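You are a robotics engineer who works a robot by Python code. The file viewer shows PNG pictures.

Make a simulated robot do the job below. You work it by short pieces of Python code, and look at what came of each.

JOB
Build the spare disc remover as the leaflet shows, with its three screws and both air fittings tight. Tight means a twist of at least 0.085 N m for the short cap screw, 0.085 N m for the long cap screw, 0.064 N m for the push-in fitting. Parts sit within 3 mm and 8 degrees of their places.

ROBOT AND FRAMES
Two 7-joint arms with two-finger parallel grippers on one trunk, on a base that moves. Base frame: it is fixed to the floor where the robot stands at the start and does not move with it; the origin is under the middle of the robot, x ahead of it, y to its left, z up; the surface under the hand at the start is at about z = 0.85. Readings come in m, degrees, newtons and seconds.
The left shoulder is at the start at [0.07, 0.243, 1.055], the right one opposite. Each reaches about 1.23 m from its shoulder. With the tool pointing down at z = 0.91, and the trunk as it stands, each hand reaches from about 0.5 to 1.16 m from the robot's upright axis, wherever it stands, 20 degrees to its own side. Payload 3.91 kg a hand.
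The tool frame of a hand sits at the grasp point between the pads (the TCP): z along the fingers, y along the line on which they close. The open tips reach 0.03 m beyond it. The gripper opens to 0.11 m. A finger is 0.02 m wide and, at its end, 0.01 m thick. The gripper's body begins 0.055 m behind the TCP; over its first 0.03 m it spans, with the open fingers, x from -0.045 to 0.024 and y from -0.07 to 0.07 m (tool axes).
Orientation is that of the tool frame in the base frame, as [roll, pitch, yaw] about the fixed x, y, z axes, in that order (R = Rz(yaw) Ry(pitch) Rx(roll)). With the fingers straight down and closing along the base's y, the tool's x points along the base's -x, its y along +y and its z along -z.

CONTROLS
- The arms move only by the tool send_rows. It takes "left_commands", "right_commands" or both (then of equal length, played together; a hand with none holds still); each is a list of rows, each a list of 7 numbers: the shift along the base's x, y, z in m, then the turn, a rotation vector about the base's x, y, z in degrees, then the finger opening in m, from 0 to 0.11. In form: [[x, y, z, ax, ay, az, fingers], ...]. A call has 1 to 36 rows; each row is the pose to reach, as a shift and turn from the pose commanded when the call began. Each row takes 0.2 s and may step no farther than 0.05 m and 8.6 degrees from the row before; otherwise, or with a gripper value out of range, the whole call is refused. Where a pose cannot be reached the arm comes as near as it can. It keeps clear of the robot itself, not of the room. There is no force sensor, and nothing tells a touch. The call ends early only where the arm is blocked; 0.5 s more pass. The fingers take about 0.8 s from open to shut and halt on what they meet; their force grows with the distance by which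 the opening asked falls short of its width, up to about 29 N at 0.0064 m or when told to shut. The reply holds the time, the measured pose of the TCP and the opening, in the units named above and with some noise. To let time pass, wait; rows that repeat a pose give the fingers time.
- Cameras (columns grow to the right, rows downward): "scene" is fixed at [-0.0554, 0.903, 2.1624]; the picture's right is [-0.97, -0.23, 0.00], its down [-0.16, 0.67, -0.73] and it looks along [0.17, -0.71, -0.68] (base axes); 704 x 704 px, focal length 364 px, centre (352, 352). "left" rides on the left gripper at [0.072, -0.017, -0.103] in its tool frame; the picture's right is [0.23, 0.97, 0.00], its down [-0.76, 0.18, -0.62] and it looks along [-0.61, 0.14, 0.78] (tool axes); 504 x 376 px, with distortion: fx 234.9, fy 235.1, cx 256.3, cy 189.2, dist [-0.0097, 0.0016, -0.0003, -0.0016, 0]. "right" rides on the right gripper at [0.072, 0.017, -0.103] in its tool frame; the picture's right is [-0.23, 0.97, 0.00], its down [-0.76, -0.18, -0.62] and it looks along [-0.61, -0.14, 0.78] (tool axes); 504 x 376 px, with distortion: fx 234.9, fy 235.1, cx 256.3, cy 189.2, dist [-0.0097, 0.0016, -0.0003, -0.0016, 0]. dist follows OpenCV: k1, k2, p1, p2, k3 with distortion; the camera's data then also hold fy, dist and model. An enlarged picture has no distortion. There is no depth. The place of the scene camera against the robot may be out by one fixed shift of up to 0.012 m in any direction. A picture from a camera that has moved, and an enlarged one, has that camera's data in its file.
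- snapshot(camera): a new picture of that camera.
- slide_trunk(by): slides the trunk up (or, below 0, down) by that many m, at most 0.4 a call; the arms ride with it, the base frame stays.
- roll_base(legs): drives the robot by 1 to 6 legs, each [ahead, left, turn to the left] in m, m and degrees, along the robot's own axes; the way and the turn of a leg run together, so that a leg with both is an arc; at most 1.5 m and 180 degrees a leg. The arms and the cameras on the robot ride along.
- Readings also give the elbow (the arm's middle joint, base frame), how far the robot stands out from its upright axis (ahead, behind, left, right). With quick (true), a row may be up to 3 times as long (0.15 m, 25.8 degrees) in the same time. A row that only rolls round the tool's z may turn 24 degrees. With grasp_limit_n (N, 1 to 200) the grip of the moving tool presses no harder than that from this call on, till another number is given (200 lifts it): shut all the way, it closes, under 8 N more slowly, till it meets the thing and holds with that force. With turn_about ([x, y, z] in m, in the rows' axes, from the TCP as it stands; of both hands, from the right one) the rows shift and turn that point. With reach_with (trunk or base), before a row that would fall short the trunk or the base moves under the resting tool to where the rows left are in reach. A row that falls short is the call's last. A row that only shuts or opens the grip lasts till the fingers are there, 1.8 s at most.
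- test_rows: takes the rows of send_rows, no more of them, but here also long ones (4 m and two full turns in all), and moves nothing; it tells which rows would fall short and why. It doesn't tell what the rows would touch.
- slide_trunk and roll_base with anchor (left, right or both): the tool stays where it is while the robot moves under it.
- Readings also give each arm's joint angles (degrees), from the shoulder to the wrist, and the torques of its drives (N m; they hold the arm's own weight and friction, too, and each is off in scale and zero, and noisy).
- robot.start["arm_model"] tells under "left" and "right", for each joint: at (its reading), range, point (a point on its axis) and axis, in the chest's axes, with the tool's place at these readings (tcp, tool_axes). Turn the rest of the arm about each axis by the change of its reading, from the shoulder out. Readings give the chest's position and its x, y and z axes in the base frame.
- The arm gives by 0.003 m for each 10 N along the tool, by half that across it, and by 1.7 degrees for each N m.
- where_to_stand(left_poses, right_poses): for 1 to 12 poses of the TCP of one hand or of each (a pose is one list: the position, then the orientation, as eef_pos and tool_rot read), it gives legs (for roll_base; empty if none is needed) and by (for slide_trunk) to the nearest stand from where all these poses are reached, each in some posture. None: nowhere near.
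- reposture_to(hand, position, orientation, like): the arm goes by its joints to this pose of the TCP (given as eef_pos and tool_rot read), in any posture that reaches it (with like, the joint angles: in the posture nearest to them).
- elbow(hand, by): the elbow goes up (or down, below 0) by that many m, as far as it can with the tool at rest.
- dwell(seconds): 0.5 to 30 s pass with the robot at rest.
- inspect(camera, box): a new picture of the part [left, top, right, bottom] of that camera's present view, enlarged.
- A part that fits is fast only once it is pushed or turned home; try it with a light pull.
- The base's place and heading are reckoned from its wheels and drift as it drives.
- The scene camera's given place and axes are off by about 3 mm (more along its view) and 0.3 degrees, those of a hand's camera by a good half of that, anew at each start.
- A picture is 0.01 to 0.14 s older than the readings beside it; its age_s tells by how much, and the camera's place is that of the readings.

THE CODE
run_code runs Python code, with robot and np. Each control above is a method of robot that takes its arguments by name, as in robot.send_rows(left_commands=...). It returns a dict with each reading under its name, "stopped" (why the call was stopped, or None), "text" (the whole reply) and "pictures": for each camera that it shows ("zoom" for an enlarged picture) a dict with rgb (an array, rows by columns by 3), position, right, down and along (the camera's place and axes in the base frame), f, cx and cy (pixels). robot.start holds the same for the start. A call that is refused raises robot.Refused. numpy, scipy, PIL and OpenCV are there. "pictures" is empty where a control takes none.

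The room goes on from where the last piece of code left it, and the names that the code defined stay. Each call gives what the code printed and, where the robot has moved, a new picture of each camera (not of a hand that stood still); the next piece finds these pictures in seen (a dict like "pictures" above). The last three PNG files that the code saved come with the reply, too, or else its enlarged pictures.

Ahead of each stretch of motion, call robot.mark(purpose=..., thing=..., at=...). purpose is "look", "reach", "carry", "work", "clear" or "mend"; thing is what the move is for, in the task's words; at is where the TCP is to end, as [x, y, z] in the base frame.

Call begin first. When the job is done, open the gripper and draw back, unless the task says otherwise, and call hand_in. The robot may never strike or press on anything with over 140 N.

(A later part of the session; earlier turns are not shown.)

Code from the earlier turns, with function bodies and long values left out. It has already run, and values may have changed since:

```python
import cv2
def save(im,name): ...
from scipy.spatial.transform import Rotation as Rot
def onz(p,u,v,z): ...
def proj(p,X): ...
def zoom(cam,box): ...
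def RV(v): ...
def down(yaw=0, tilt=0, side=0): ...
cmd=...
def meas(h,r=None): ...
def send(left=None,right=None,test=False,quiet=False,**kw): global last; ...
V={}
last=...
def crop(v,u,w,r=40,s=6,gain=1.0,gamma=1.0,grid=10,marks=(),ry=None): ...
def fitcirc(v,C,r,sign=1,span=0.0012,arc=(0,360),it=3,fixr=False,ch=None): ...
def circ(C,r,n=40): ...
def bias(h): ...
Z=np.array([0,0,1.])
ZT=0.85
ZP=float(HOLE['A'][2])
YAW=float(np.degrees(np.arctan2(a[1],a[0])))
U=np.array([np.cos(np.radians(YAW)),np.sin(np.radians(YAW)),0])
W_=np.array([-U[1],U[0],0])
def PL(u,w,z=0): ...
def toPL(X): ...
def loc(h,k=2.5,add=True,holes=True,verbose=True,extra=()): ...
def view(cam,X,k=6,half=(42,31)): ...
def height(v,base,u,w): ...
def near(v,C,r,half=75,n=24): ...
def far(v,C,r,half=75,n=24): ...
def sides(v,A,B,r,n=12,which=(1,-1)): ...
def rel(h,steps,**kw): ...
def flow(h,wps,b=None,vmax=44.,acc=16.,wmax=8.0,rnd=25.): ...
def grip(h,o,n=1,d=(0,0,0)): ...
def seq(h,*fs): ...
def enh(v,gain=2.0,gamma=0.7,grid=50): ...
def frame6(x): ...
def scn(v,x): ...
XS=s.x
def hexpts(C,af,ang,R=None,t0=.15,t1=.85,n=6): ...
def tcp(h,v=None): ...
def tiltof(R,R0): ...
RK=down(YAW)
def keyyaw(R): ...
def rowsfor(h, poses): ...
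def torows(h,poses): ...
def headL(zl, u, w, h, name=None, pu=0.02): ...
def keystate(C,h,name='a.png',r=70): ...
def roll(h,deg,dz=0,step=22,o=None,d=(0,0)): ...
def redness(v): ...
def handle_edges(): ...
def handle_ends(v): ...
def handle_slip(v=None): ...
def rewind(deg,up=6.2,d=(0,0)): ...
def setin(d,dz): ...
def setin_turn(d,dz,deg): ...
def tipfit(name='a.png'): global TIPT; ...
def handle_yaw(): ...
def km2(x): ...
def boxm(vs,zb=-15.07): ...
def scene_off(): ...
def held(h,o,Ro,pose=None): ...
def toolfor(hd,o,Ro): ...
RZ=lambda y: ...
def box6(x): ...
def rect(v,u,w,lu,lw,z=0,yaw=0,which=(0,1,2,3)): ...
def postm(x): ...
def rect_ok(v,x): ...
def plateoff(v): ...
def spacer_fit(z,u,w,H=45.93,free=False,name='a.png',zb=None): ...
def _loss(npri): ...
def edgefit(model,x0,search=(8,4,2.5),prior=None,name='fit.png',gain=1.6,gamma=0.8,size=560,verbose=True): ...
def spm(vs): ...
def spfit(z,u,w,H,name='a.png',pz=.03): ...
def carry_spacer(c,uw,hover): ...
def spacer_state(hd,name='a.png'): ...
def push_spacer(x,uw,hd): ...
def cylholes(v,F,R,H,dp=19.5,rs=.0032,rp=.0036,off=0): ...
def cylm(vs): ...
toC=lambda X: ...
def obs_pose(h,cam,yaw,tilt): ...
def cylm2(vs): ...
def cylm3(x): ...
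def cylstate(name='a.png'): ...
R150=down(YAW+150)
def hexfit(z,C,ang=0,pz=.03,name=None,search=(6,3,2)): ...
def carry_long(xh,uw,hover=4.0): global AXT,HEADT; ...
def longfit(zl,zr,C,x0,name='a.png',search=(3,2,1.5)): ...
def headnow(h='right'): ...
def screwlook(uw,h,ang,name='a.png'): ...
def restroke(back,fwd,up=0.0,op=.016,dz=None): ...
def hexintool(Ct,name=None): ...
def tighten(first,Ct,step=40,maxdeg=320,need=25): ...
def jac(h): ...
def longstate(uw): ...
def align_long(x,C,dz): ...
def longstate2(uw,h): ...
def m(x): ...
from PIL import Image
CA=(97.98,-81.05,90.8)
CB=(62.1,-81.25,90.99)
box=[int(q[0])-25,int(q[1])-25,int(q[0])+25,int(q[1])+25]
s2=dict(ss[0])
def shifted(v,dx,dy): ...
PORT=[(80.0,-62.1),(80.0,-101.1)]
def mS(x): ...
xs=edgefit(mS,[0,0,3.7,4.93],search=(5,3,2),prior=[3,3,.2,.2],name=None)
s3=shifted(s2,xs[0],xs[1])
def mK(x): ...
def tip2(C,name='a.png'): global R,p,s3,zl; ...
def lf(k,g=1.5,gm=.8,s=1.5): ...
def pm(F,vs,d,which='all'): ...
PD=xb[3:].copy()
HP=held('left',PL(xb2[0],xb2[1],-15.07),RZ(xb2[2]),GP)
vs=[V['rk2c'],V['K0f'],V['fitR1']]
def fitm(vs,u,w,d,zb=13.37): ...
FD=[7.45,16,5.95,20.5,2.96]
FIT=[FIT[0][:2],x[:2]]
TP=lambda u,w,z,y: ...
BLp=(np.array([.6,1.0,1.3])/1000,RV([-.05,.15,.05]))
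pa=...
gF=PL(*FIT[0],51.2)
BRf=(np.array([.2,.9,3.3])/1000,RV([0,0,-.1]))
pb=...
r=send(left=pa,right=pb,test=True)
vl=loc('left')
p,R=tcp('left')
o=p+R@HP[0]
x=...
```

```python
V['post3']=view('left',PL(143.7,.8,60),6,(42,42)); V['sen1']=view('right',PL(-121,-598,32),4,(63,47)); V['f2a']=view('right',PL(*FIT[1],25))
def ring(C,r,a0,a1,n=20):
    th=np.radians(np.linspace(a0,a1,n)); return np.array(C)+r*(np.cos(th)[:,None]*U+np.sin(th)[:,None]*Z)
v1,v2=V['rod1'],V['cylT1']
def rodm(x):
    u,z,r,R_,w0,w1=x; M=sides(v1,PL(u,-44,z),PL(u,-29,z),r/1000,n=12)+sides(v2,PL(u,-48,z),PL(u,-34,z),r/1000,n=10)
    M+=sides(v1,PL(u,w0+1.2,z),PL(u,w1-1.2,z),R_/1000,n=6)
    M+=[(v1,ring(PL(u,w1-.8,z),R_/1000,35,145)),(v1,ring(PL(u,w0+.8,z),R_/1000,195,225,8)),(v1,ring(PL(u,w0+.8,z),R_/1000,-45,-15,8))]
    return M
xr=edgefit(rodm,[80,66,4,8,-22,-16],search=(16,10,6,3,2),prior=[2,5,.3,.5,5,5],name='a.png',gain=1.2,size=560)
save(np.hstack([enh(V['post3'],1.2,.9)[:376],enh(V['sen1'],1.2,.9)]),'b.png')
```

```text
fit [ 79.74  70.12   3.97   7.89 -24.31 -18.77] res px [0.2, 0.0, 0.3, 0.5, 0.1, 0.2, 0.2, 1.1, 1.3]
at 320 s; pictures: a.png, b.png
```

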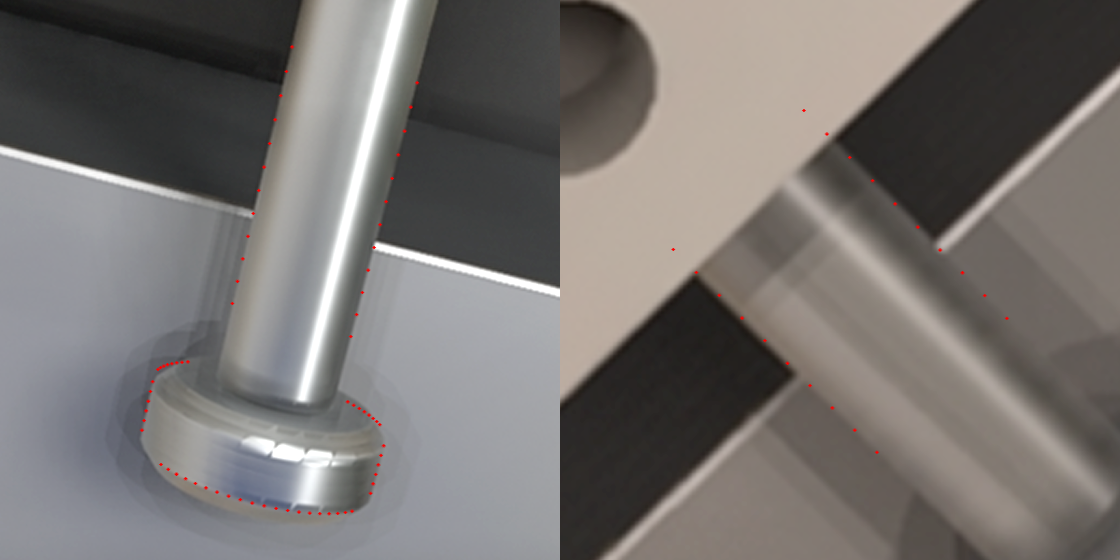

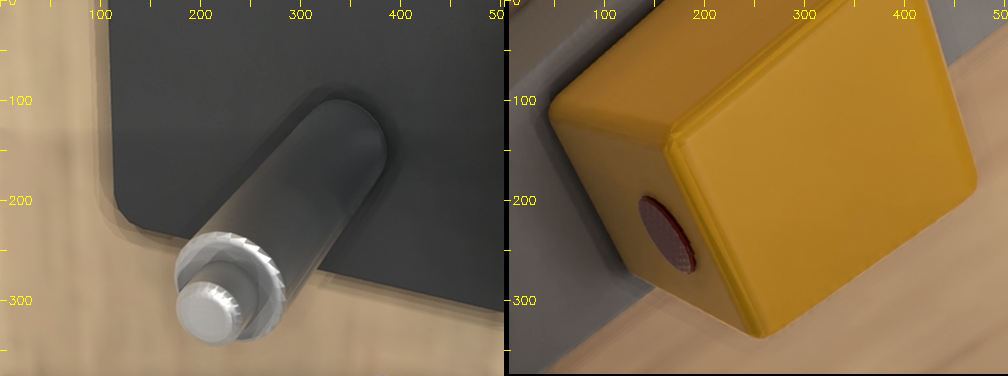

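```python
def rodm2(x):
    u,z,r,R_,w0,w1=x
    return rodm(x)+sides(s3,PL(u,-50,z),PL(u,-34,z),(r-.1)/1000,n=10)
xr=edgefit(rodm2,xr,search=(8,5,3,2),prior=[2,5,.3,.5,5,5],name='a.png',gain=1.2,size=450)
save(crop(s3,*proj(s3,PL(80,-28,70)),70,4,1.0,1,0,marks=[proj(s3,ring(PL(xr[0],xr[5],xr[1]),.007,0,360,24))]),'b.png')
```

```text
fit [ 79.68  69.35   3.99   7.92 -24.12 -18.55] res px [0.0, 0.0, 1.0, 0.5, 0.3, 0.5, 0.2, 1.1, 1.3, 0.1, 0.6]
at 320 s; pictures: a.png, b.png
```

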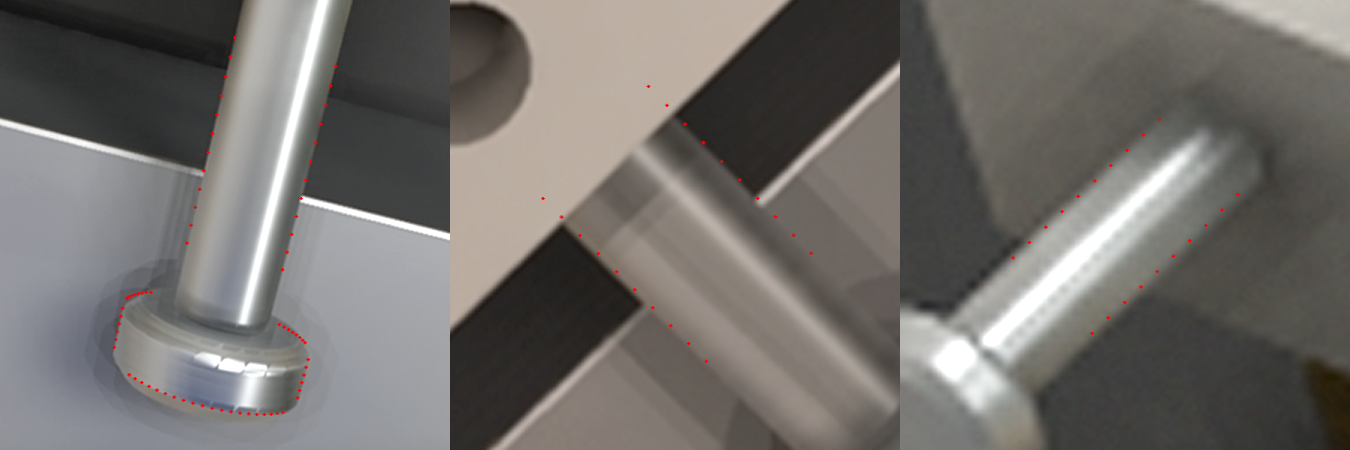

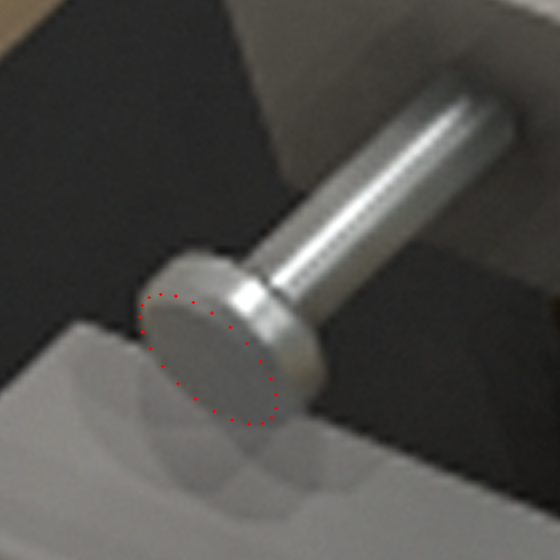

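```python
def pusherfit(name='a.png',prior=[1,1,.3,.5,.3,.5]):
    p,R=tcp('left'); o=p+R@HP[0]; vb=view('left',o+Z*.025+W_*.012,4,(100,85)); Ro=R@HP[1]
    e=Rot.from_matrix(RZ(180).T@Ro).as_rotvec(degrees=True)
    x0=[*toPL(o),180+e[2],e[0],e[1]]
    x=edgefit(lambda x:[m for i,m in enumerate(pm(frame6(x)[0],[vb],PD)) if i not in (2,3,4,5)],x0,search=(4,2),prior=prior,name=name,gain=1.3,size=600); print('   from grip',np.round(x0,2)); return x,vb
x,vb=pusherfit(None)
HP=held('left',PL(*x[:3]),frame6(x)[1]); bl=bias('left')
pa=flow('left',[(*TP(79.75,-33,101,180.3),0),(*TP(79.75,-35.4,95,180.3),0),(*TP(79.75,-35.4,79.5,180.3),0,10)],bl,rnd=6)
pb=seq('right',lambda:grip('right',.02,1,(0,-.5,0)),lambda:grip('right',0,2))
send(left=pa,right=pb,quiet=True); print(last['right_opening'])
vl=loc('left'); x,vb=pusherfit()
vr=loc('right'); V['f1']=view('right',PL(*FIT[0],25)); GF=tcp('right')
xf=edgefit(lambda x:[m for i,m in enumerate(fitm([V['f1']],x[0],x[1],x[2:])) if i not in (1,2)],[*FIT[0],7.46,16,5.91,20.05,3.0],search=(4,2),prior=[2,2,.02,.1,.02,.05,.02],name='b.png',gain=1.3,size=420)
```

```text
fit [ 80.    -5.92 103.69 180.4    0.02   0.07] res px [0.0, 0.1, 0.6, 1.3, 0.4, 0.3, 0.7, 0.3, 0.3, 0.7, 0.4, 0.2, 0.6]
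   from grip [ 80.01  -6.09 104.   180.31  -0.35  -0.01]
0.0135
loc left: n=400 holes=[] rms=0.25 sd=[0.06 0.07 0.04] corr=[ 0.83 -0.68  0.2   0.53  0.51  0.31]
   tcp [ 788.25 -125.36  990.09] PL [ 80.06 -26.04 125.02] bias [0.75 1.16 1.4 ] rot [ 0.29  0.09 -0.02] eef-tcp [-1.25  0.66 -0.59] open 0.0796
fit [ 79.78 -34.74  79.27 179.83   0.17   0.05] res px [0.2, 0.2, 0.6, 1.0, 0.3, 0.5, 0.7, 0.3, 0.5, 0.5, 0.5, 0.3, 0.5]
   from grip [ 79.82 -34.85  79.55 179.92   0.01  -0.01]
loc right: n=400 holes=[] rms=0.23 sd=[0.13 0.08 0.07] corr=[ 1.9  -1.03  0.84  1.29 -1.26  0.75]
   tcp [ 481.4  -542.96  916.37] PL [-120.92 -503.7    51.3 ] bias [0.48 1.89 3.4 ] rot [0.31 0.08 0.16] eef-tcp [-1.9   0.76 -0.97] open 0.0135
fit [-120.72 -503.87    7.46   16.      5.91   20.05    3.  ] res px [0.1, 0.2, 0.2]
at 322 s; pictures: scene, right, left, a.png, b.png
```

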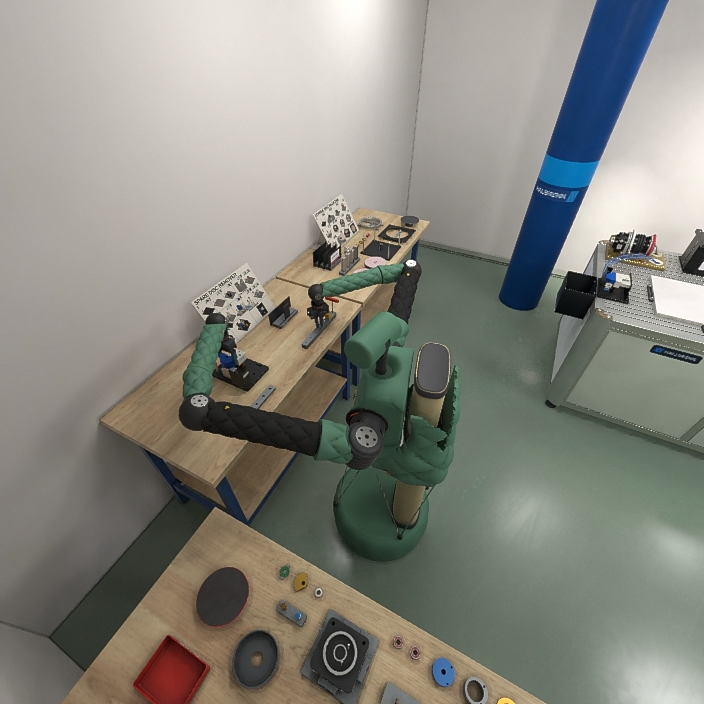

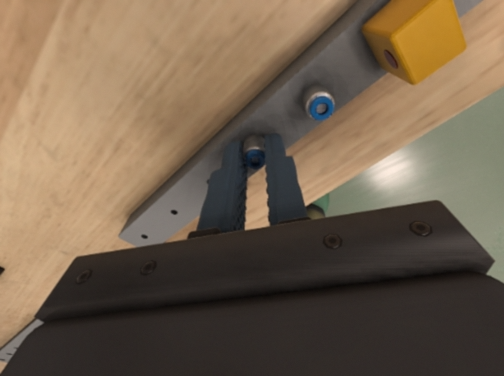

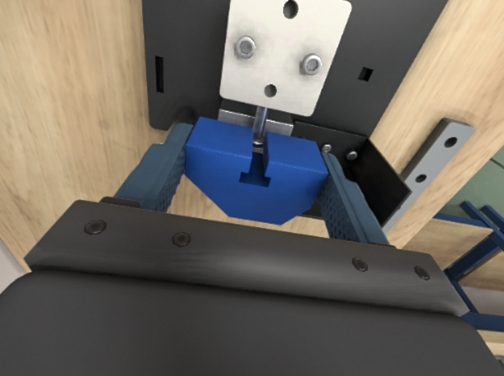

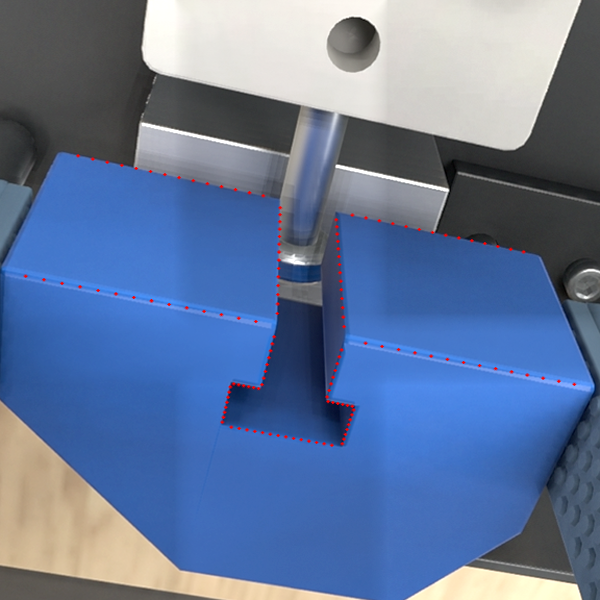

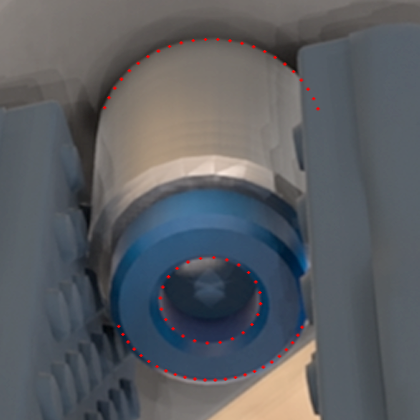

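```python
zz=view('left',PL(79.7,-25,74),6,(42,31))
save(crop(zz,*proj(zz,PL(79.7,-23,76)),80,4,1.2,.9,0,marks=[proj(zz,ring(PL(79.7,-19.35,69.35),.00792,60,120,10)),proj(zz,ring(PL(79.7,-23.3,69.35),.00792,60,120,10))]),'b.png')
robot.mark(purpose='carry',thing='blue pusher',at=TP(79.75,-35.4,48.4,180.3)[0].tolist())
send(left=rel('left',[(-.05,-.65,-1,1),(-.05,-.65,-5,1),(-.05,-.65,-10,1)]),quiet=True)
vl=loc('left'); x,vb=pusherfit()
if x[2]<70.5:
    send(left=rel('left',[(0,0,-7,1),(0,0,-15,1),(0,0,48.4-x[2],1),(0,0,48.4-x[2]-2,1)]),quiet=True)
    vl=loc('left'); plateoff(vl); x,vb=pusherfit()
```

```text
loc left: n=400 holes=[] rms=0.30 sd=[0.06 0.07 0.04] corr=[ 0.37 -1.46 -0.48  0.76  0.93  0.97]
   tcp [ 788.2  -125.72  980.28] PL [ 80.09 -26.41 115.21] bias [0.89 1.42 1.59] rot [ 0.41  0.02 -0.01] eef-tcp [-1.    1.02 -0.28] open 0.0796
fit [ 79.79 -35.01  69.44 179.87   0.05  -0.01] res px [0.2, 0.2, 0.6, 1.0, 0.2, 0.3, 0.5, 0.4, 0.4, 0.5, 0.5, 0.3, 0.5]
   from grip [ 79.88 -35.11  69.72 179.93  -0.13   0.03]
loc left: n=400 holes=[] rms=0.24 sd=[0.07 0.08 0.04] corr=[ 0.37 -0.65 -0.57  1.22 -0.65  1.89]
   tcp [ 787.84 -125.46  959.17] PL [ 79.69 -26.24  94.1 ] bias [0.54 1.68 3.52] rot [ 0.32 -0.01 -0.  ] eef-tcp [-0.14  1.06 -0.67] open 0.0796
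plate landmarks off by {'sq': [0.14, -0.02], 'slotE': [0.0, -0.08]}
fit [ 79.5  -34.92  48.28 179.83   0.17   0.1 ] res px [0.1, 0.1, 0.6, 0.9, 0.3, 0.6, 0.4, 0.2, 0.9, 0.4, 0.3, 0.1, 0.4]
   from grip [ 79.52 -35.    48.62 179.94  -0.05   0.08]
at 324 s; pictures: scene, left, b.png, a.png
```

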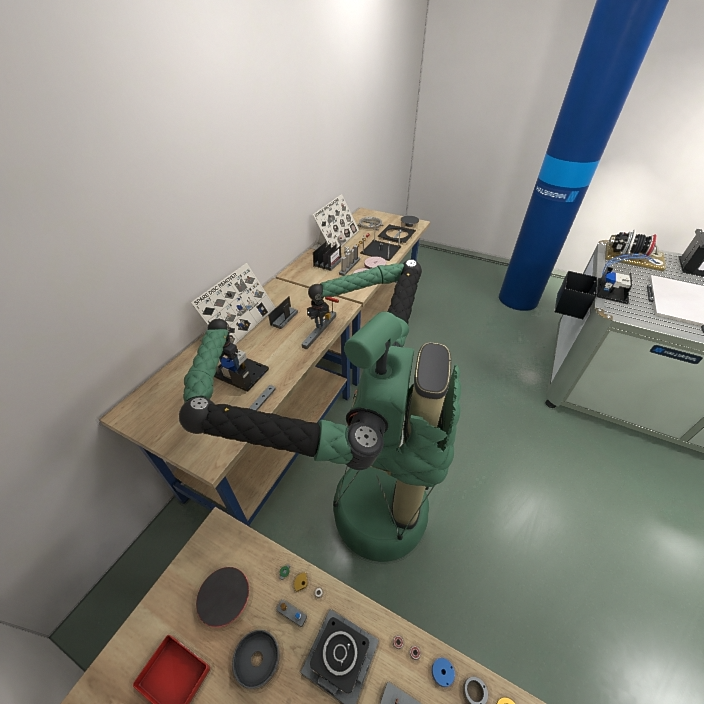

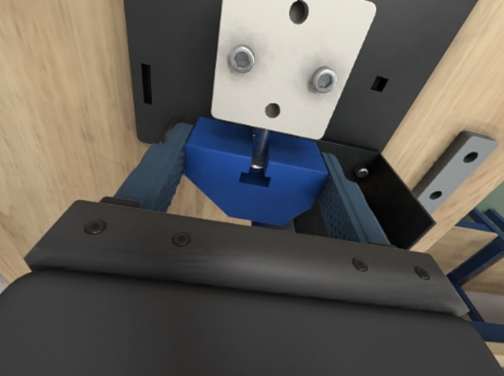

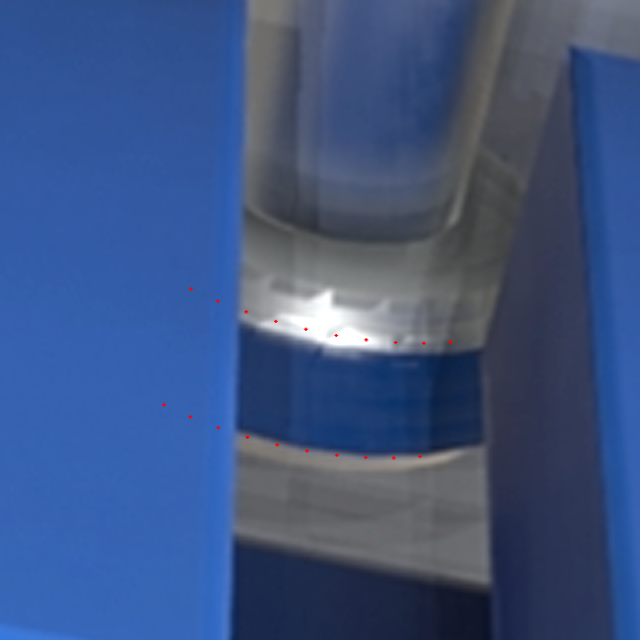

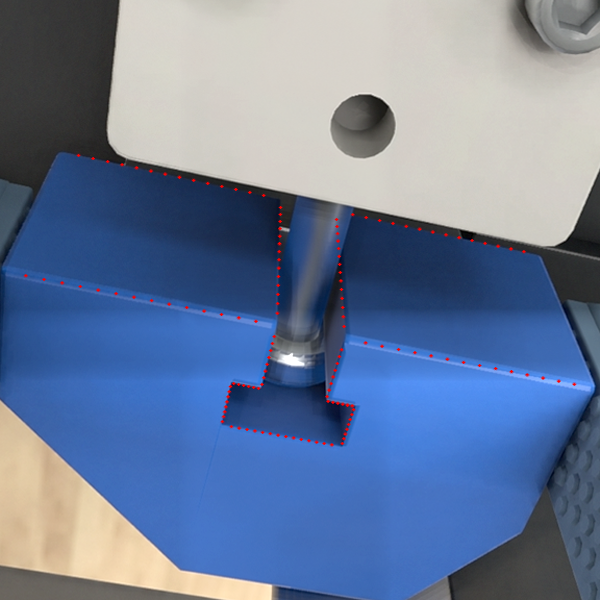

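```python
z=V['cylT2']=view('left',PL(80,-72,85),4,(70,47))
C,r,e=fitcirc(z,PL(*PORT[0],85.1),.0037,span=.001); print('port0',toPL(C),r*2000,e)
z2=view('left',PL(80,-101,85),6); C,r,e=fitcirc(z2,PL(*PORT[1],85.1),.0037,span=.001); print('port1',toPL(C),r*2000,e)
for Cc,a in ((CA,50),(CB,55)):
    zz=view('left',PL(*Cc),6)
    for a0 in (a,a+20,a+40):
        x=edgefit(lambda x:[(zz,P) for P in hexpts(PL(*x[:3])-Z*.0003,.00513,x[3])],[Cc[0],Cc[1],90.7,a0],search=(8,4,2),prior=[1,1,.05,20],name=None)
z3=view('left',PL(*PORT[0],83),6)
save(np.hstack([enh(V['noz1'],1.3,.9),enh(V['noz2'],1.3,.9),enh(z3,1,1)]),'a.png')
for k in ('noz1','noz2','post1','post2','post3'): print(k,toPL(V[k]['position']))
print(toPL(np.array([.997,-.245,.86])))
```

```text
port0 [ 79.77 -62.12  85.1 ] 7.488199349226642 2.82167368334814e-06
port1 [  79.94 -101.05   85.1 ] 7.497377445454354 4.517100579337971e-06
fit [ 97.95 -81.15  90.7   59.4 ] res px [0.3, 0.1, 0.2, 0.2, 0.3, 0.1]
fit [ 97.96 -81.15  90.71  60.5 ] res px [0.3, 0.1, 0.1, 0.2, 0.2, 0.1]
fit [ 97.93 -81.17  90.7   87.03] res px [0.4, 0.7, 0.8, 0.4, 1.1, 0.6]
fit [ 62.02 -81.12  90.71  58.96] res px [0.2, 0.1, 0.2, 0.2, 0.3, 0.4]
fit [ 62.57 -81.1   90.7   64.82] res px [0.4, 0.5, 0.1, 0.3, 0.4, 0.9]
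fit [ 62.6  -81.28  90.7  101.86] res px [0.5, 0.3, 0.5, 0.6, 0.5, 0.2]
noz1 [135.71 217.21 234.07]
noz2 [  43.2  -153.98  342.53]
post1 [  97.71 -129.38  136.24]
post2 [135.71 217.21 234.07]
post3 [ 97.42 -71.79 252.01]
[310.96 -93.69  -5.07]
at 324 s; pictures: a.png
```

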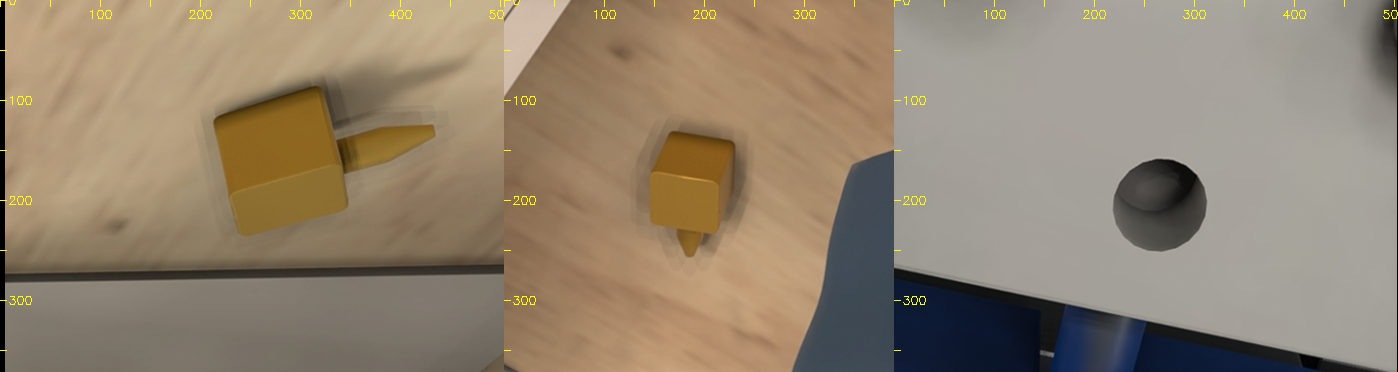

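```python
n1,n2=V['noz1'],V['noz2']
print('n1 bottom',toPL(onz(n1,212,118,ZT)),toPL(onz(n1,321,85,ZT)))
print('n2 bottom',toPL(onz(n2,668-504,131,ZT)),toPL(onz(n2,735-504,141,ZT)))
A=onz(n2,668-504,131,ZT); print(toPL(height(n2,A,650-504,172)))
print('leaflet stand edge',toPL(onz(n1,0,274,ZT)),toPL(onz(n1,500,265,ZT)))
vs=[V['post1'],V['post2'],V['post3']]
def postm(x):
    u,w,r,h,rs,hs=x; M=[]
    for i,v in enumerate(vs):
        M+=sides(v,PL(u,w,h-25),PL(u,w,h-3),r/1000,n=10)+[far(v,PL(u,w,hs-.4),(rs-.3)/1000,60,12)]
        if i!=2: M+=sides(v,PL(u,w,h+4),PL(u,w,hs-1.5),rs/1000,n=6)
        M+=[near(v,PL(u,w,h-1),r/1000,60,12)]
    return M
xp=edgefit(postm,[143.7,.8,7,71,4,81],search=(8,5,3,2),prior=[2,2,.3,3,.3,3],name='a.png',gain=1.2,size=450)
```

```text
n1 bottom [300.82 -85.21 -15.07] [318.01 -75.59 -15.07]
n2 bottom [ 310.93 -101.01  -15.07] [300.56 -84.09 -15.07]
[ 310.88 -100.74    6.28]
leaflet stand edge [ 275.76 -146.35  -15.07] [ 391.51 -146.65  -15.07]
fit [144.14   1.96   6.96  71.38   4.    80.94] res px [0.0, 0.5, 0.5, 0.0, 0.1, 0.2, 0.5, 0.5, 0.3, 0.4, 0.5, 1.3, 0.5, 0.1, 0.3, 0.2]
at 324 s; pictures: a.png
```

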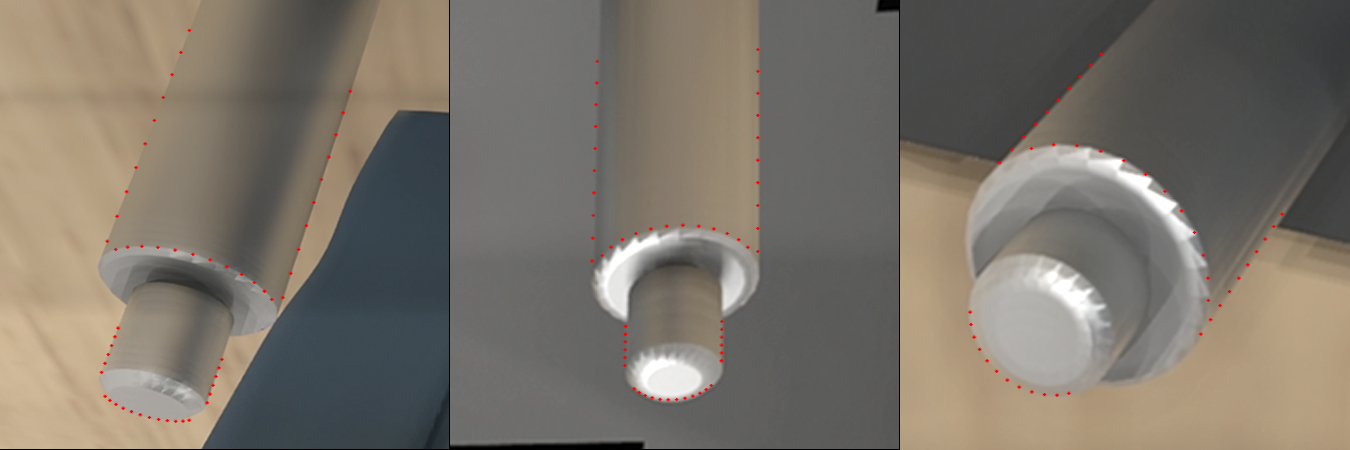

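```python
s0=robot.snapshot(camera='scene')['pictures']['scene']
pr,Rr=tcp('right'); q=proj(s0,pr+Z*.1)
g1=scn(zoom('scene',[q[0]-35,q[1]-35,q[0]+35,q[1]+35]),XS)
bx=np.array([[x,y,z] for z in (-55,-85) for x,y in ((-45,-70),(24,-70),(24,70),(-45,70))])/1000
im=enh(g1,1.6,.6,) if False else np.clip(255*(g1['rgb']/255*1.6)**.6,0,255).astype(np.uint8).copy()
P=proj(g1,pr+bx@Rr.T).astype(int)
for i in range(4):
    for a,b in ((i,(i+1)%4),(4+i,4+(i+1)%4),(i,i+4)): cv2.line(im,tuple(P[a]),tuple(P[b]),(255,0,0),1)
g2=scn(zoom('scene',[180,255,290,365]),XS)
save(np.hstack([im,enh(g2,1.1,.9)]),'a.png')
```

```text
at 324 s; pictures: a.png
```

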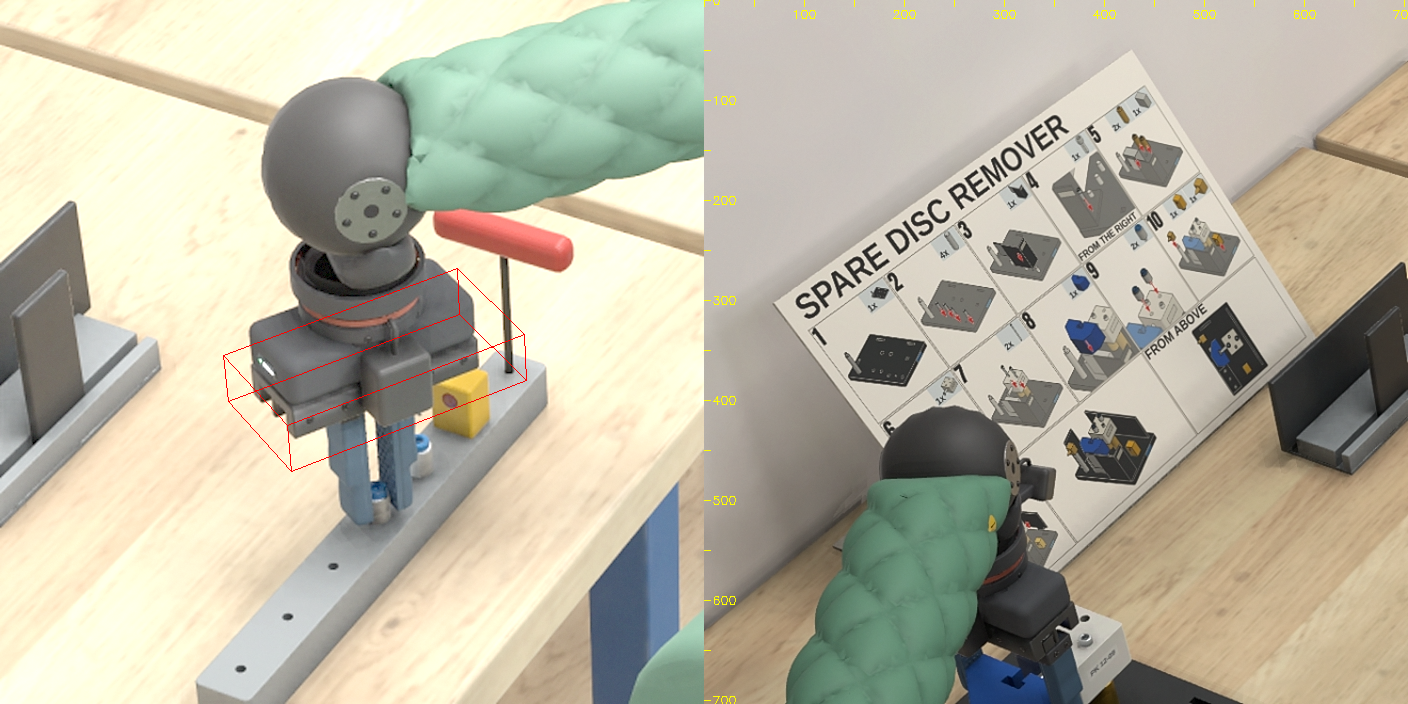

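```python
PORT=[(79.82,-62.1),(80.03,-101.05)]
FT=GF[1].T@(PL(xf[0],xf[1],13.37)-GF[0]); FAX=GF[1].T@Z; print(FT*1000,FAX)
def fitpose(u,w,z,yaw): R=down(YAW+yaw); return PL(u,w,z)-R@FT,R
pL,RL_=tcp('left'); LW=PL(205,185,150)
pa=seq('left',lambda:grip('left',.09,1,(0,0,2)),lambda:flow('left',[(pL+Z*.055,None,.092,22),(PL(130,70,165),down(YAW+75),.095),(LW,down(YAW+40),.095)],BLp,rnd=25))
p0=GF[0]; bR=(np.array([-.3,1.6,4.0])/1000,RV([.1,.05,0]))
br=bias('right')
pb=flow('right',[(p0+Z*.02+bR[0]-br[0],None,0,12),(PL(-105,-470,125),down(YAW+160),0),(PL(30,-190,170),down(YAW+215),0),(*fitpose(PORT[0][0],PORT[0][1]-3,122,240),0),(*fitpose(*PORT[0],96,240),0,14)],bR,rnd=30)
print(len(pa),len(pb)); r=send(left=pa,right=pb,test=True); assert 'every row' in r['text']
for i in range(0,len(pb),2): a=pa[min(i,len(pa)-1)]; print(toPL(a[0]).round(0),toPL(pb[i][0]).round(0),round(np.linalg.norm(a[0]-pb[i][0])*1000))
Image.fromarray(seen['scene']['rgb']).resize((64,64)).save('a.png')
```

```text
[ 0.4369  0.1614 37.9259] [-0.0048 -0.003  -1.    ]
12 17
every row is in reach
[ 80. -28.  93.] [-121. -506.   57.] 519
[ 79. -28. 125.] [-115. -493.   87.] 506
[ 97.   6. 153.] [ -86. -434.  127.] 477
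[134.  75. 162.] [ -49. -356.  140.] 468
[168. 127. 156.] [ -11. -278.  152.] 443
[199. 175. 150.] [  26. -200.  164.] 413
[205. 184. 149.] [  58. -122.  160.] 339
[205. 184. 149.] [ 79. -69. 153.] 282
[205. 184. 149.] [ 80. -64. 130.] 278
at 324 s; pictures: scene, a.png
```

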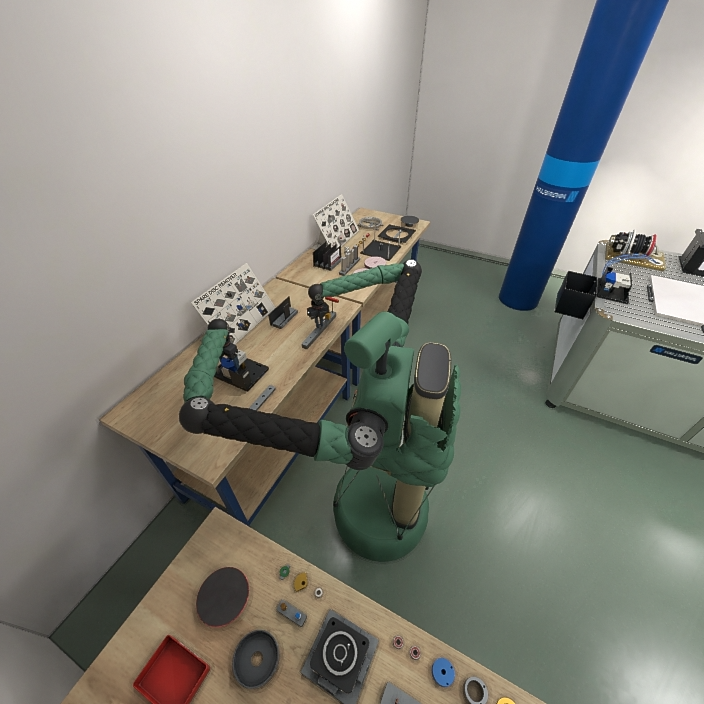

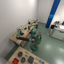

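```python
robot.mark(purpose='carry',thing='push-in fitting',at=fitpose(*PORT[0],90,240)[0].tolist())
send(left=pa,right=pb,quiet=True)
def fitlook(name='a.png',pz=.3):
    v=loc('right'); plateoff(v); p,R=tcp('right'); o=p+R@FT; z=view('right',o+Z*.012)
    x=edgefit(lambda x:[m for i,m in enumerate(fitm([z],x[0],x[1],[7.46,16,5.91,20.05,3.0],x[2])) if i not in (1,2)],toPL(o),search=(4,2),prior=[2,2,pz],name=name,gain=1.3,size=400)
    print('   from grip',toPL(o),'in tool',(R.T@(PL(*x)-p)*1000).round(2),'open',last['right_opening'],'tq7',last['right_joint torques'][-1]); return x
x=fitlook()
s2=scn(zoom('scene',box),XS); s3=shifted(s2,xs[0],xs[1])
save(crop(s3,*proj(s3,PL(80,-62,95)),70,4,1.0,1,0,marks=[proj(s3,circ(PL(*PORT[0],85.1),.00375,12))]),'b.png')
```

```text
STOPPED stopped in row 10 (right hand): the arm was blocked; the commanded pose is now the measured one
clock: 326.9
left_eef_pos: [0.8933, -0.0129, 1.0245]
left_tool_rot: [179.8, 0.0, -131.2]
left_opening: 0.0948
left_joint angles: [106.1, 19.2, -98.2, 76.1, -74.9, 90.8, -75.2]
left_joint torques: [51.83, -1.76, 19.23, -6.76, -0.06, -0.17, -0.2]
left_elbow: [0.5729, 0.3845, 1.2074]
right_eef_pos: [0.6173, -0.3722, 1.019]
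right_tool_rot: [179.6, -0.1, -1.0]
right_opening: 0.0135
right_joint angles: [72.1, 65.1, -50.2, 121.9, 95.2, -113.9, -124.0]
right_joint torques: [26.49, 11.38, 16.27, -1.36, 0.17, -0.06, 0.16]
right_elbow: [0.3157, -0.7223, 1.0099]
left joints allow a turn about the tool's z of: [90.0, -260.0]
right joints allow a turn about the tool's z of: [290.0, -40.0]
trunk travel left (down, up): [-0.511, 0.429]
robot x, y, heading: [0.002, -0.004, -0.1]
stands out: [0.953, 0.27, 0.472, 0.819]
chest position: [0.0091, -0.0023, 1.0658]
chest axes: [[1.0, -0.0023, -0.0095], [0.0024, 1.0, 0.0026], [0.0095, -0.0026, 1.0]]
stopped in row 10 (right hand): the arm was blocked; the commanded pose is now the measured one
left pos [ 0.8933 -0.0129  1.0245] err mm [-65.0739 -62.6219  10.7309] rot err [ 0.08  0.26 22.34] open 0.0948 t 326.9
right pos [ 0.6173 -0.3722  1.019 ] err mm [-162.1908 -210.0319   24.005 ] rot err [ -0.22  -0.25 -47.51] open 0.0135 t 326.9
Traceback (most recent call last):
  File "code161", line 2, in <module>
    send(left=pa,right=pb,quiet=True)
    ~~~~^^^^^^^^^^^^^^^^^^^^^^^^^^^^^
  File "code6", line 47, in send
    print('STOPPED',r['stopped']); print(r['text']); report(d); raise RuntimeError('stopped')
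                                                                ^^^^^^^^^^^^^^^^^^^^^^^^^^^^^
RuntimeError: stopped
at 327 s; pictures: scene, right, left
```

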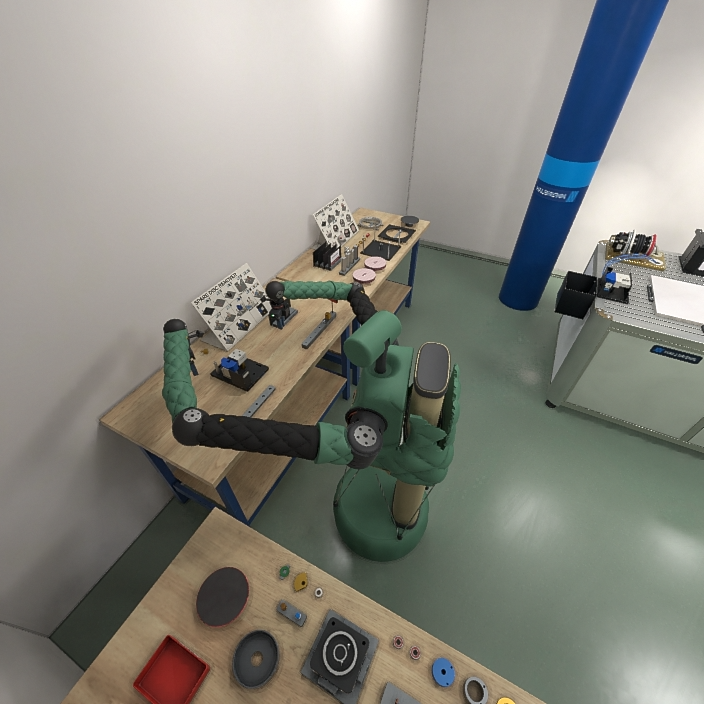

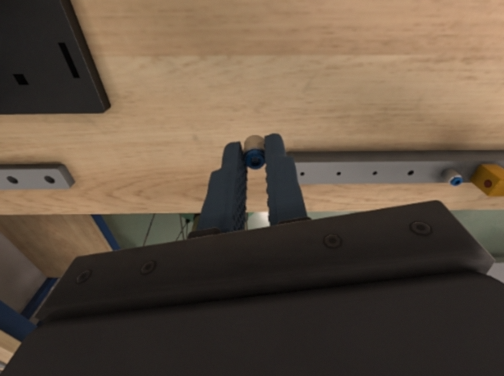

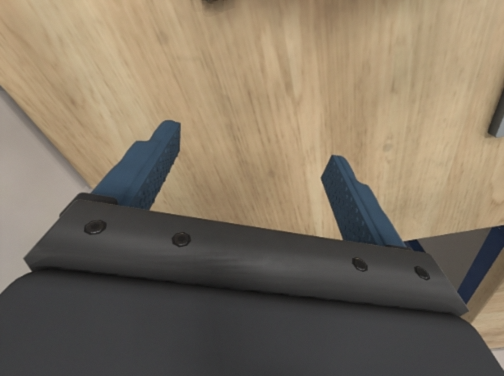

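```python
am=robot.start['arm_model']['right']
print([ (j['range']) for j in am['joints']] if 'joints' in am else am.keys())
print({k:v for k,v in robot.start.items() if 'heading' in k or 'chest' in k})
for k in ('f1','K4h','rk2c','cylT1','K0','R4'): print(k,V[k]['q'])
g1=scn(zoom('scene',[270,255,390,375]),XS); save(enh(g1,1.2,.85),'a.png')
```

```text
dict_keys(['at', 'range', 'point', 'axis', 'slides', 'tcp', 'tool_axes'])
{'robot x, y, heading': [0.0023, -0.0039, -0.0], 'chest position': [0.0095, -0.001, 1.0533], 'chest axes': [[1.0, 0.0, -0.0083], [0.0, 1.0, 0.0026], [0.0083, -0.0026, 1.0]]}
f1 [  39.5  102.6  -38.7  131.    98.   -84.4 -104.1]
K4h [ -52.3   74.7   75.4  119.9   92.4 -113.5   29.8]
rk2c [ 36.6 119.1 -40.5 119.7 110.1 -78.6  22.7]
cylT1 [-54.3 139.5  66.8  96.9 116.  -88.3   8.9]
K0 [ 35.2 123.1 -33.4 117.8 116.  -83.1  21.2]
R4 [-21.7 104.   33.2 133.7 106.2 -88.9 -26.3]
at 327 s; pictures: a.png
```

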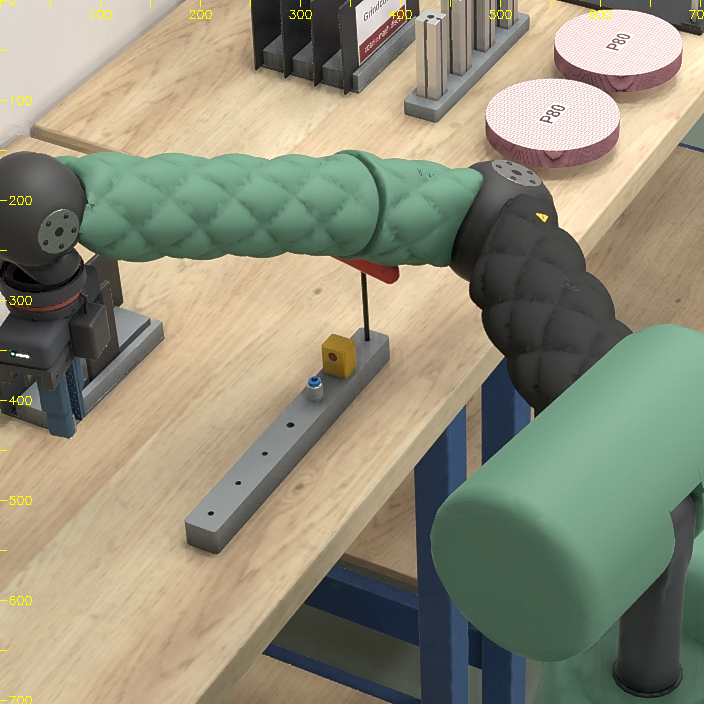

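```python
print('range',am['range']); print('at',am['at']); print(am['point']); print(am['axis'])
def fk(h,q,r=None):
    r=r or last; m=robot.start['arm_model'][h]; Rr=np.eye(3); t=np.zeros(3); pts=[]
    for i in range(7):
        P=Rr@np.array(m['point'][i])+t; a=Rr@np.array(m['axis'][i]); pts.append(P)
        Ri=Rot.from_rotvec(a/np.linalg.norm(a)*np.radians(q[i]-m['at'][i])).as_matrix(); Rr=Ri@Rr; t=Ri@(t-P)+P
    pts.append(Rr@np.array(m['tcp'])+t); A=np.array(r['chest axes']).T
    return np.array(pts)@A.T+np.array(r['chest position'])
pts=fk('right',last['right_joint angles']); print(pts.round(3))
E,Wr=pts[3],pts[5]
hs=np.array([PL(u,-649.5,108) for u in np.linspace(-157,-85,20)]); fa=E+np.linspace(0,1,100)[:,None]*(Wr-E)
D=np.linalg.norm(fa[:,None]-hs[None],axis=2); print('forearm axis to key handle axis',D.min())
print('elbow PL',toPL(E),'wrist',toPL(Wr))
g1=scn(zoom('scene',[310,285,355,330]),XS); save(crop(g1,352,352,350,1,1.2,.85,0,marks=[proj(g1,np.array([PL(-121.14,-649.49,z) for z in (13,40,70,100)]+[PL(-166,-649.5,108)]))]),'a.png')
```

```text
range [[-66.0, 170.0], [-23.0, 147.0], [-147.0, 147.0], [2.0, 144.0], [-164.0, 164.0], [-115.0, 115.0], [-172.0, 172.0]]
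at [-17.22, 120.03, 22.56, 98.09, 118.4, -88.25, 18.2]
[[0.0612, -0.1532, 0.0016], [0.0612, -0.2398, 0.0019], [0.0846, -0.3801, 0.08], [0.1756, -0.7002, 0.2641], [0.3377, -0.6812, 0.2794], [0.6602, -0.5753, 0.2738], [0.6611, -0.5756, 0.2188]]
[[0.0, -1.0, 0.0026], [-0.9576, 0.0008, 0.2881], [0.1442, -0.8645, 0.4815], [-0.137, 0.4644, 0.875], [0.95, 0.3118, -0.0167], [0.312, -0.95, 0.0095], [0.016, -0.0047, -0.9999]]
[[ 0.07  -0.156  1.066]
 [ 0.07  -0.242  1.066]
 [ 0.134 -0.39   1.045]
 [ 0.317 -0.721  1.011]
 [ 0.43  -0.623  1.079]
 [ 0.606 -0.368  1.216]
 [ 0.607 -0.368  1.161]
 [ 0.608 -0.37   1.026]]
forearm axis to key handle axis 0.0861152488838896
elbow PL [-239.07 -715.41  145.7 ] wrist [ -40.18 -304.31  350.63]
at 327 s; pictures: a.png
```

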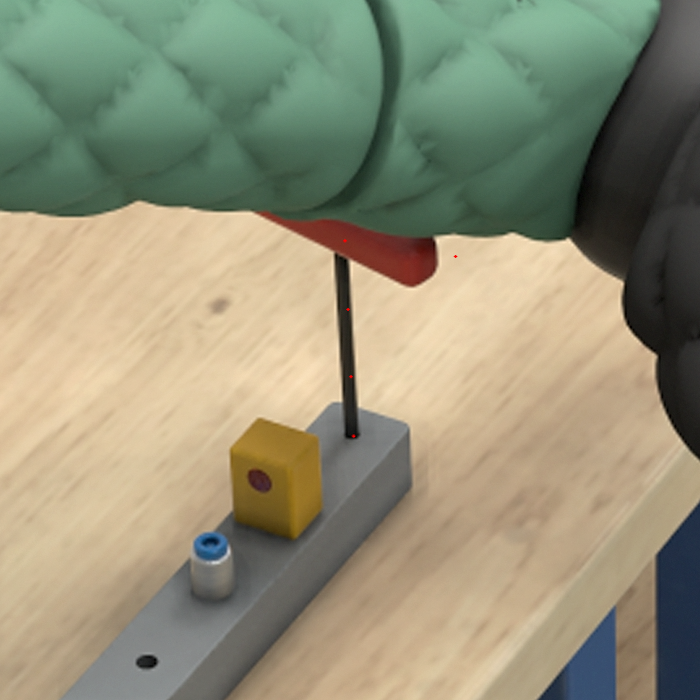

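```python
for k in ('f1','K4h','rk2c','cylT1','K0','R4'): print(k,toPL(fk('right',V[k]['q'])[3]).round(0))
robot.mark(purpose='mend',thing='push-in fitting',at=list(last['right_eef_pos']))
last=robot.elbow(hand='right',by=0.33); print(last['text'])
g1=scn(zoom('scene',[310,280,360,330]),XS); save(crop(g1,352,352,350,1,1.2,.85,0,marks=[proj(g1,np.array([PL(-121.14,-649.49,z) for z in (13,40,70,100)]+[PL(-166,-649.5,108),PL(-76,-649.5,108)]))]),'a.png')
```

```text
f1 [-505. -835.  293.]
K4h [-546. -842.  128.]
rk2c [-598. -807.  413.]
cylT1 [-165. -540.  442.]
K0 [-615. -790.  447.]
R4 [-389. -793.  330.]
clock: 331.2
left_eef_pos: [0.8936, -0.012, 1.0246]
left_tool_rot: [179.7, 0.0, -131.2]
left_opening: 0.0948
left_joint angles: [106.0, 19.1, -98.2, 75.9, -74.9, 90.8, -75.2]
left_joint torques: [53.01, -1.77, 19.08, -6.78, -0.1, -0.08, -0.17]
left_elbow: [0.5773, 0.384, 1.2043]
right_eef_pos: [0.6174, -0.3719, 1.0189]
right_tool_rot: [179.6, -0.1, -1.0]
right_opening: 0.0135
right_joint angles: [151.4, 58.5, -146.2, 121.9, 113.2, -76.8, -133.3]
right_joint torques: [23.27, -23.4, 16.72, -8.99, 0.06, -0.13, 0.14]
right_elbow: [0.2419, -0.6957, 1.3148]
right hand out of reach, approached as far as the arm can: row 1
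trunk travel left (down, up): [-0.511, 0.429]
robot x, y, heading: [0.0019, -0.004, -0.2]
stands out: [0.953, 0.27, 0.471, 0.795]
chest position: [0.0097, -0.0021, 1.0651]
chest axes: [[1.0, -0.0027, -0.0093], [0.0027, 1.0, 0.0022], [0.0093, -0.0023, 1.0]]
at 331 s; pictures: scene, a.png
```

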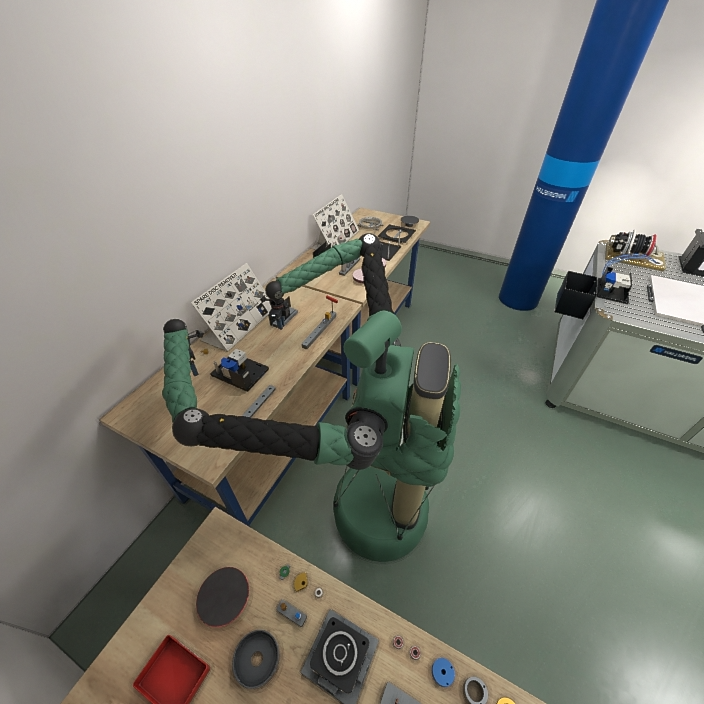

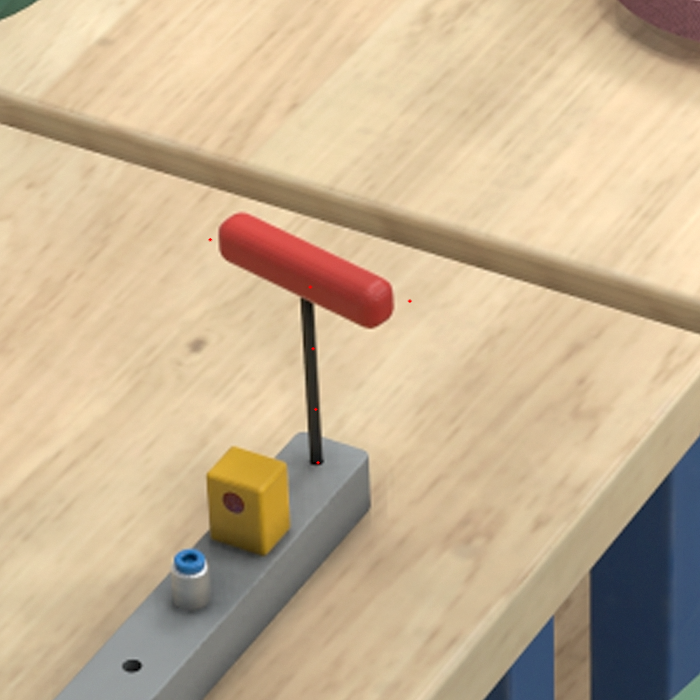

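```python
for q in ((228,235),(385,303)): print(toPL(onz(g1,q[0]+2,q[1]+2,ZP+.109)))
a_,b_=toPL(onz(g1,230,237,ZP+.109)),toPL(onz(g1,387,305,ZP+.109)); print('key yaw',np.degrees(np.arctan2(a_[1]-b_[1],a_[0]-b_[0])))
cmd['right']=[meas('right')[0]-bR[0],meas('right')[1],0]; cmd['left']=[meas('left')[0]-BLp[0],meas('left')[1],.095]
vr=loc('right',add=False); plateoff(vr); vl=loc('left',add=False)
p,R=tcp('right'); cmd['right']=[p-bR[0],bR[1].T@R,0]
pl,Rl=tcp('left'); cmd['left']=[pl-BLp[0],BLp[1].T@Rl,.095]
o=p+R@FT; z=view('right',o+Z*.012)
x=edgefit(lambda x:[m for i,m in enumerate(fitm([z],x[0],x[1],[7.46,16,5.91,20.05,3.0],x[2])) if i not in (1,2)],toPL(o),search=(4,2),prior=[2,2,.3],name='a.png',gain=1.3,size=400)
print(toPL(o),R.T@(PL(*x)-p)*1000,FT*1000)
```

```text
[ -81.71 -654.09  109.  ]
[-159.01 -642.54  109.  ]
key yaw -8.498142198067512
loc right: n=400 holes=[] rms=0.34 sd=[0.11 0.1  0.09] corr=[ 1.86 -1.85  0.66  2.3   1.51  0.99]
   tcp [ 619.59 -373.11 1019.15] PL [ -26.16 -306.31  154.09] bias [1.89 0.39 4.25] rot [ 0.07  0.07 -0.01] eef-tcp [-2.19  1.21 -0.25] open 0.0135
plate landmarks off by {'sq': [0.06, -0.12], 'slotN': [-0.06, -0.0]}
loc left: n=400 holes=[] rms=0.34 sd=[0.08 0.08 0.05] corr=[-0.06 -0.85 -0.81  2.53 -0.55  0.79]
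   tcp [ 894.95  -12.48 1024.84] PL [157.48 108.61 159.77] bias [1.95 0.52 1.54] rot [ 0.07 -0.02  0.02] eef-tcp [-1.35  0.48 -0.24] open 0.0948
fit [ -25.45 -306.4   116.77] res px [0.5, 0.3, 0.4]
[ -25.63 -306.58  116.16] [ 0.6497  0.029  37.3143] [ 0.4369  0.1614 37.9259]
at 331 s; pictures: a.png
```

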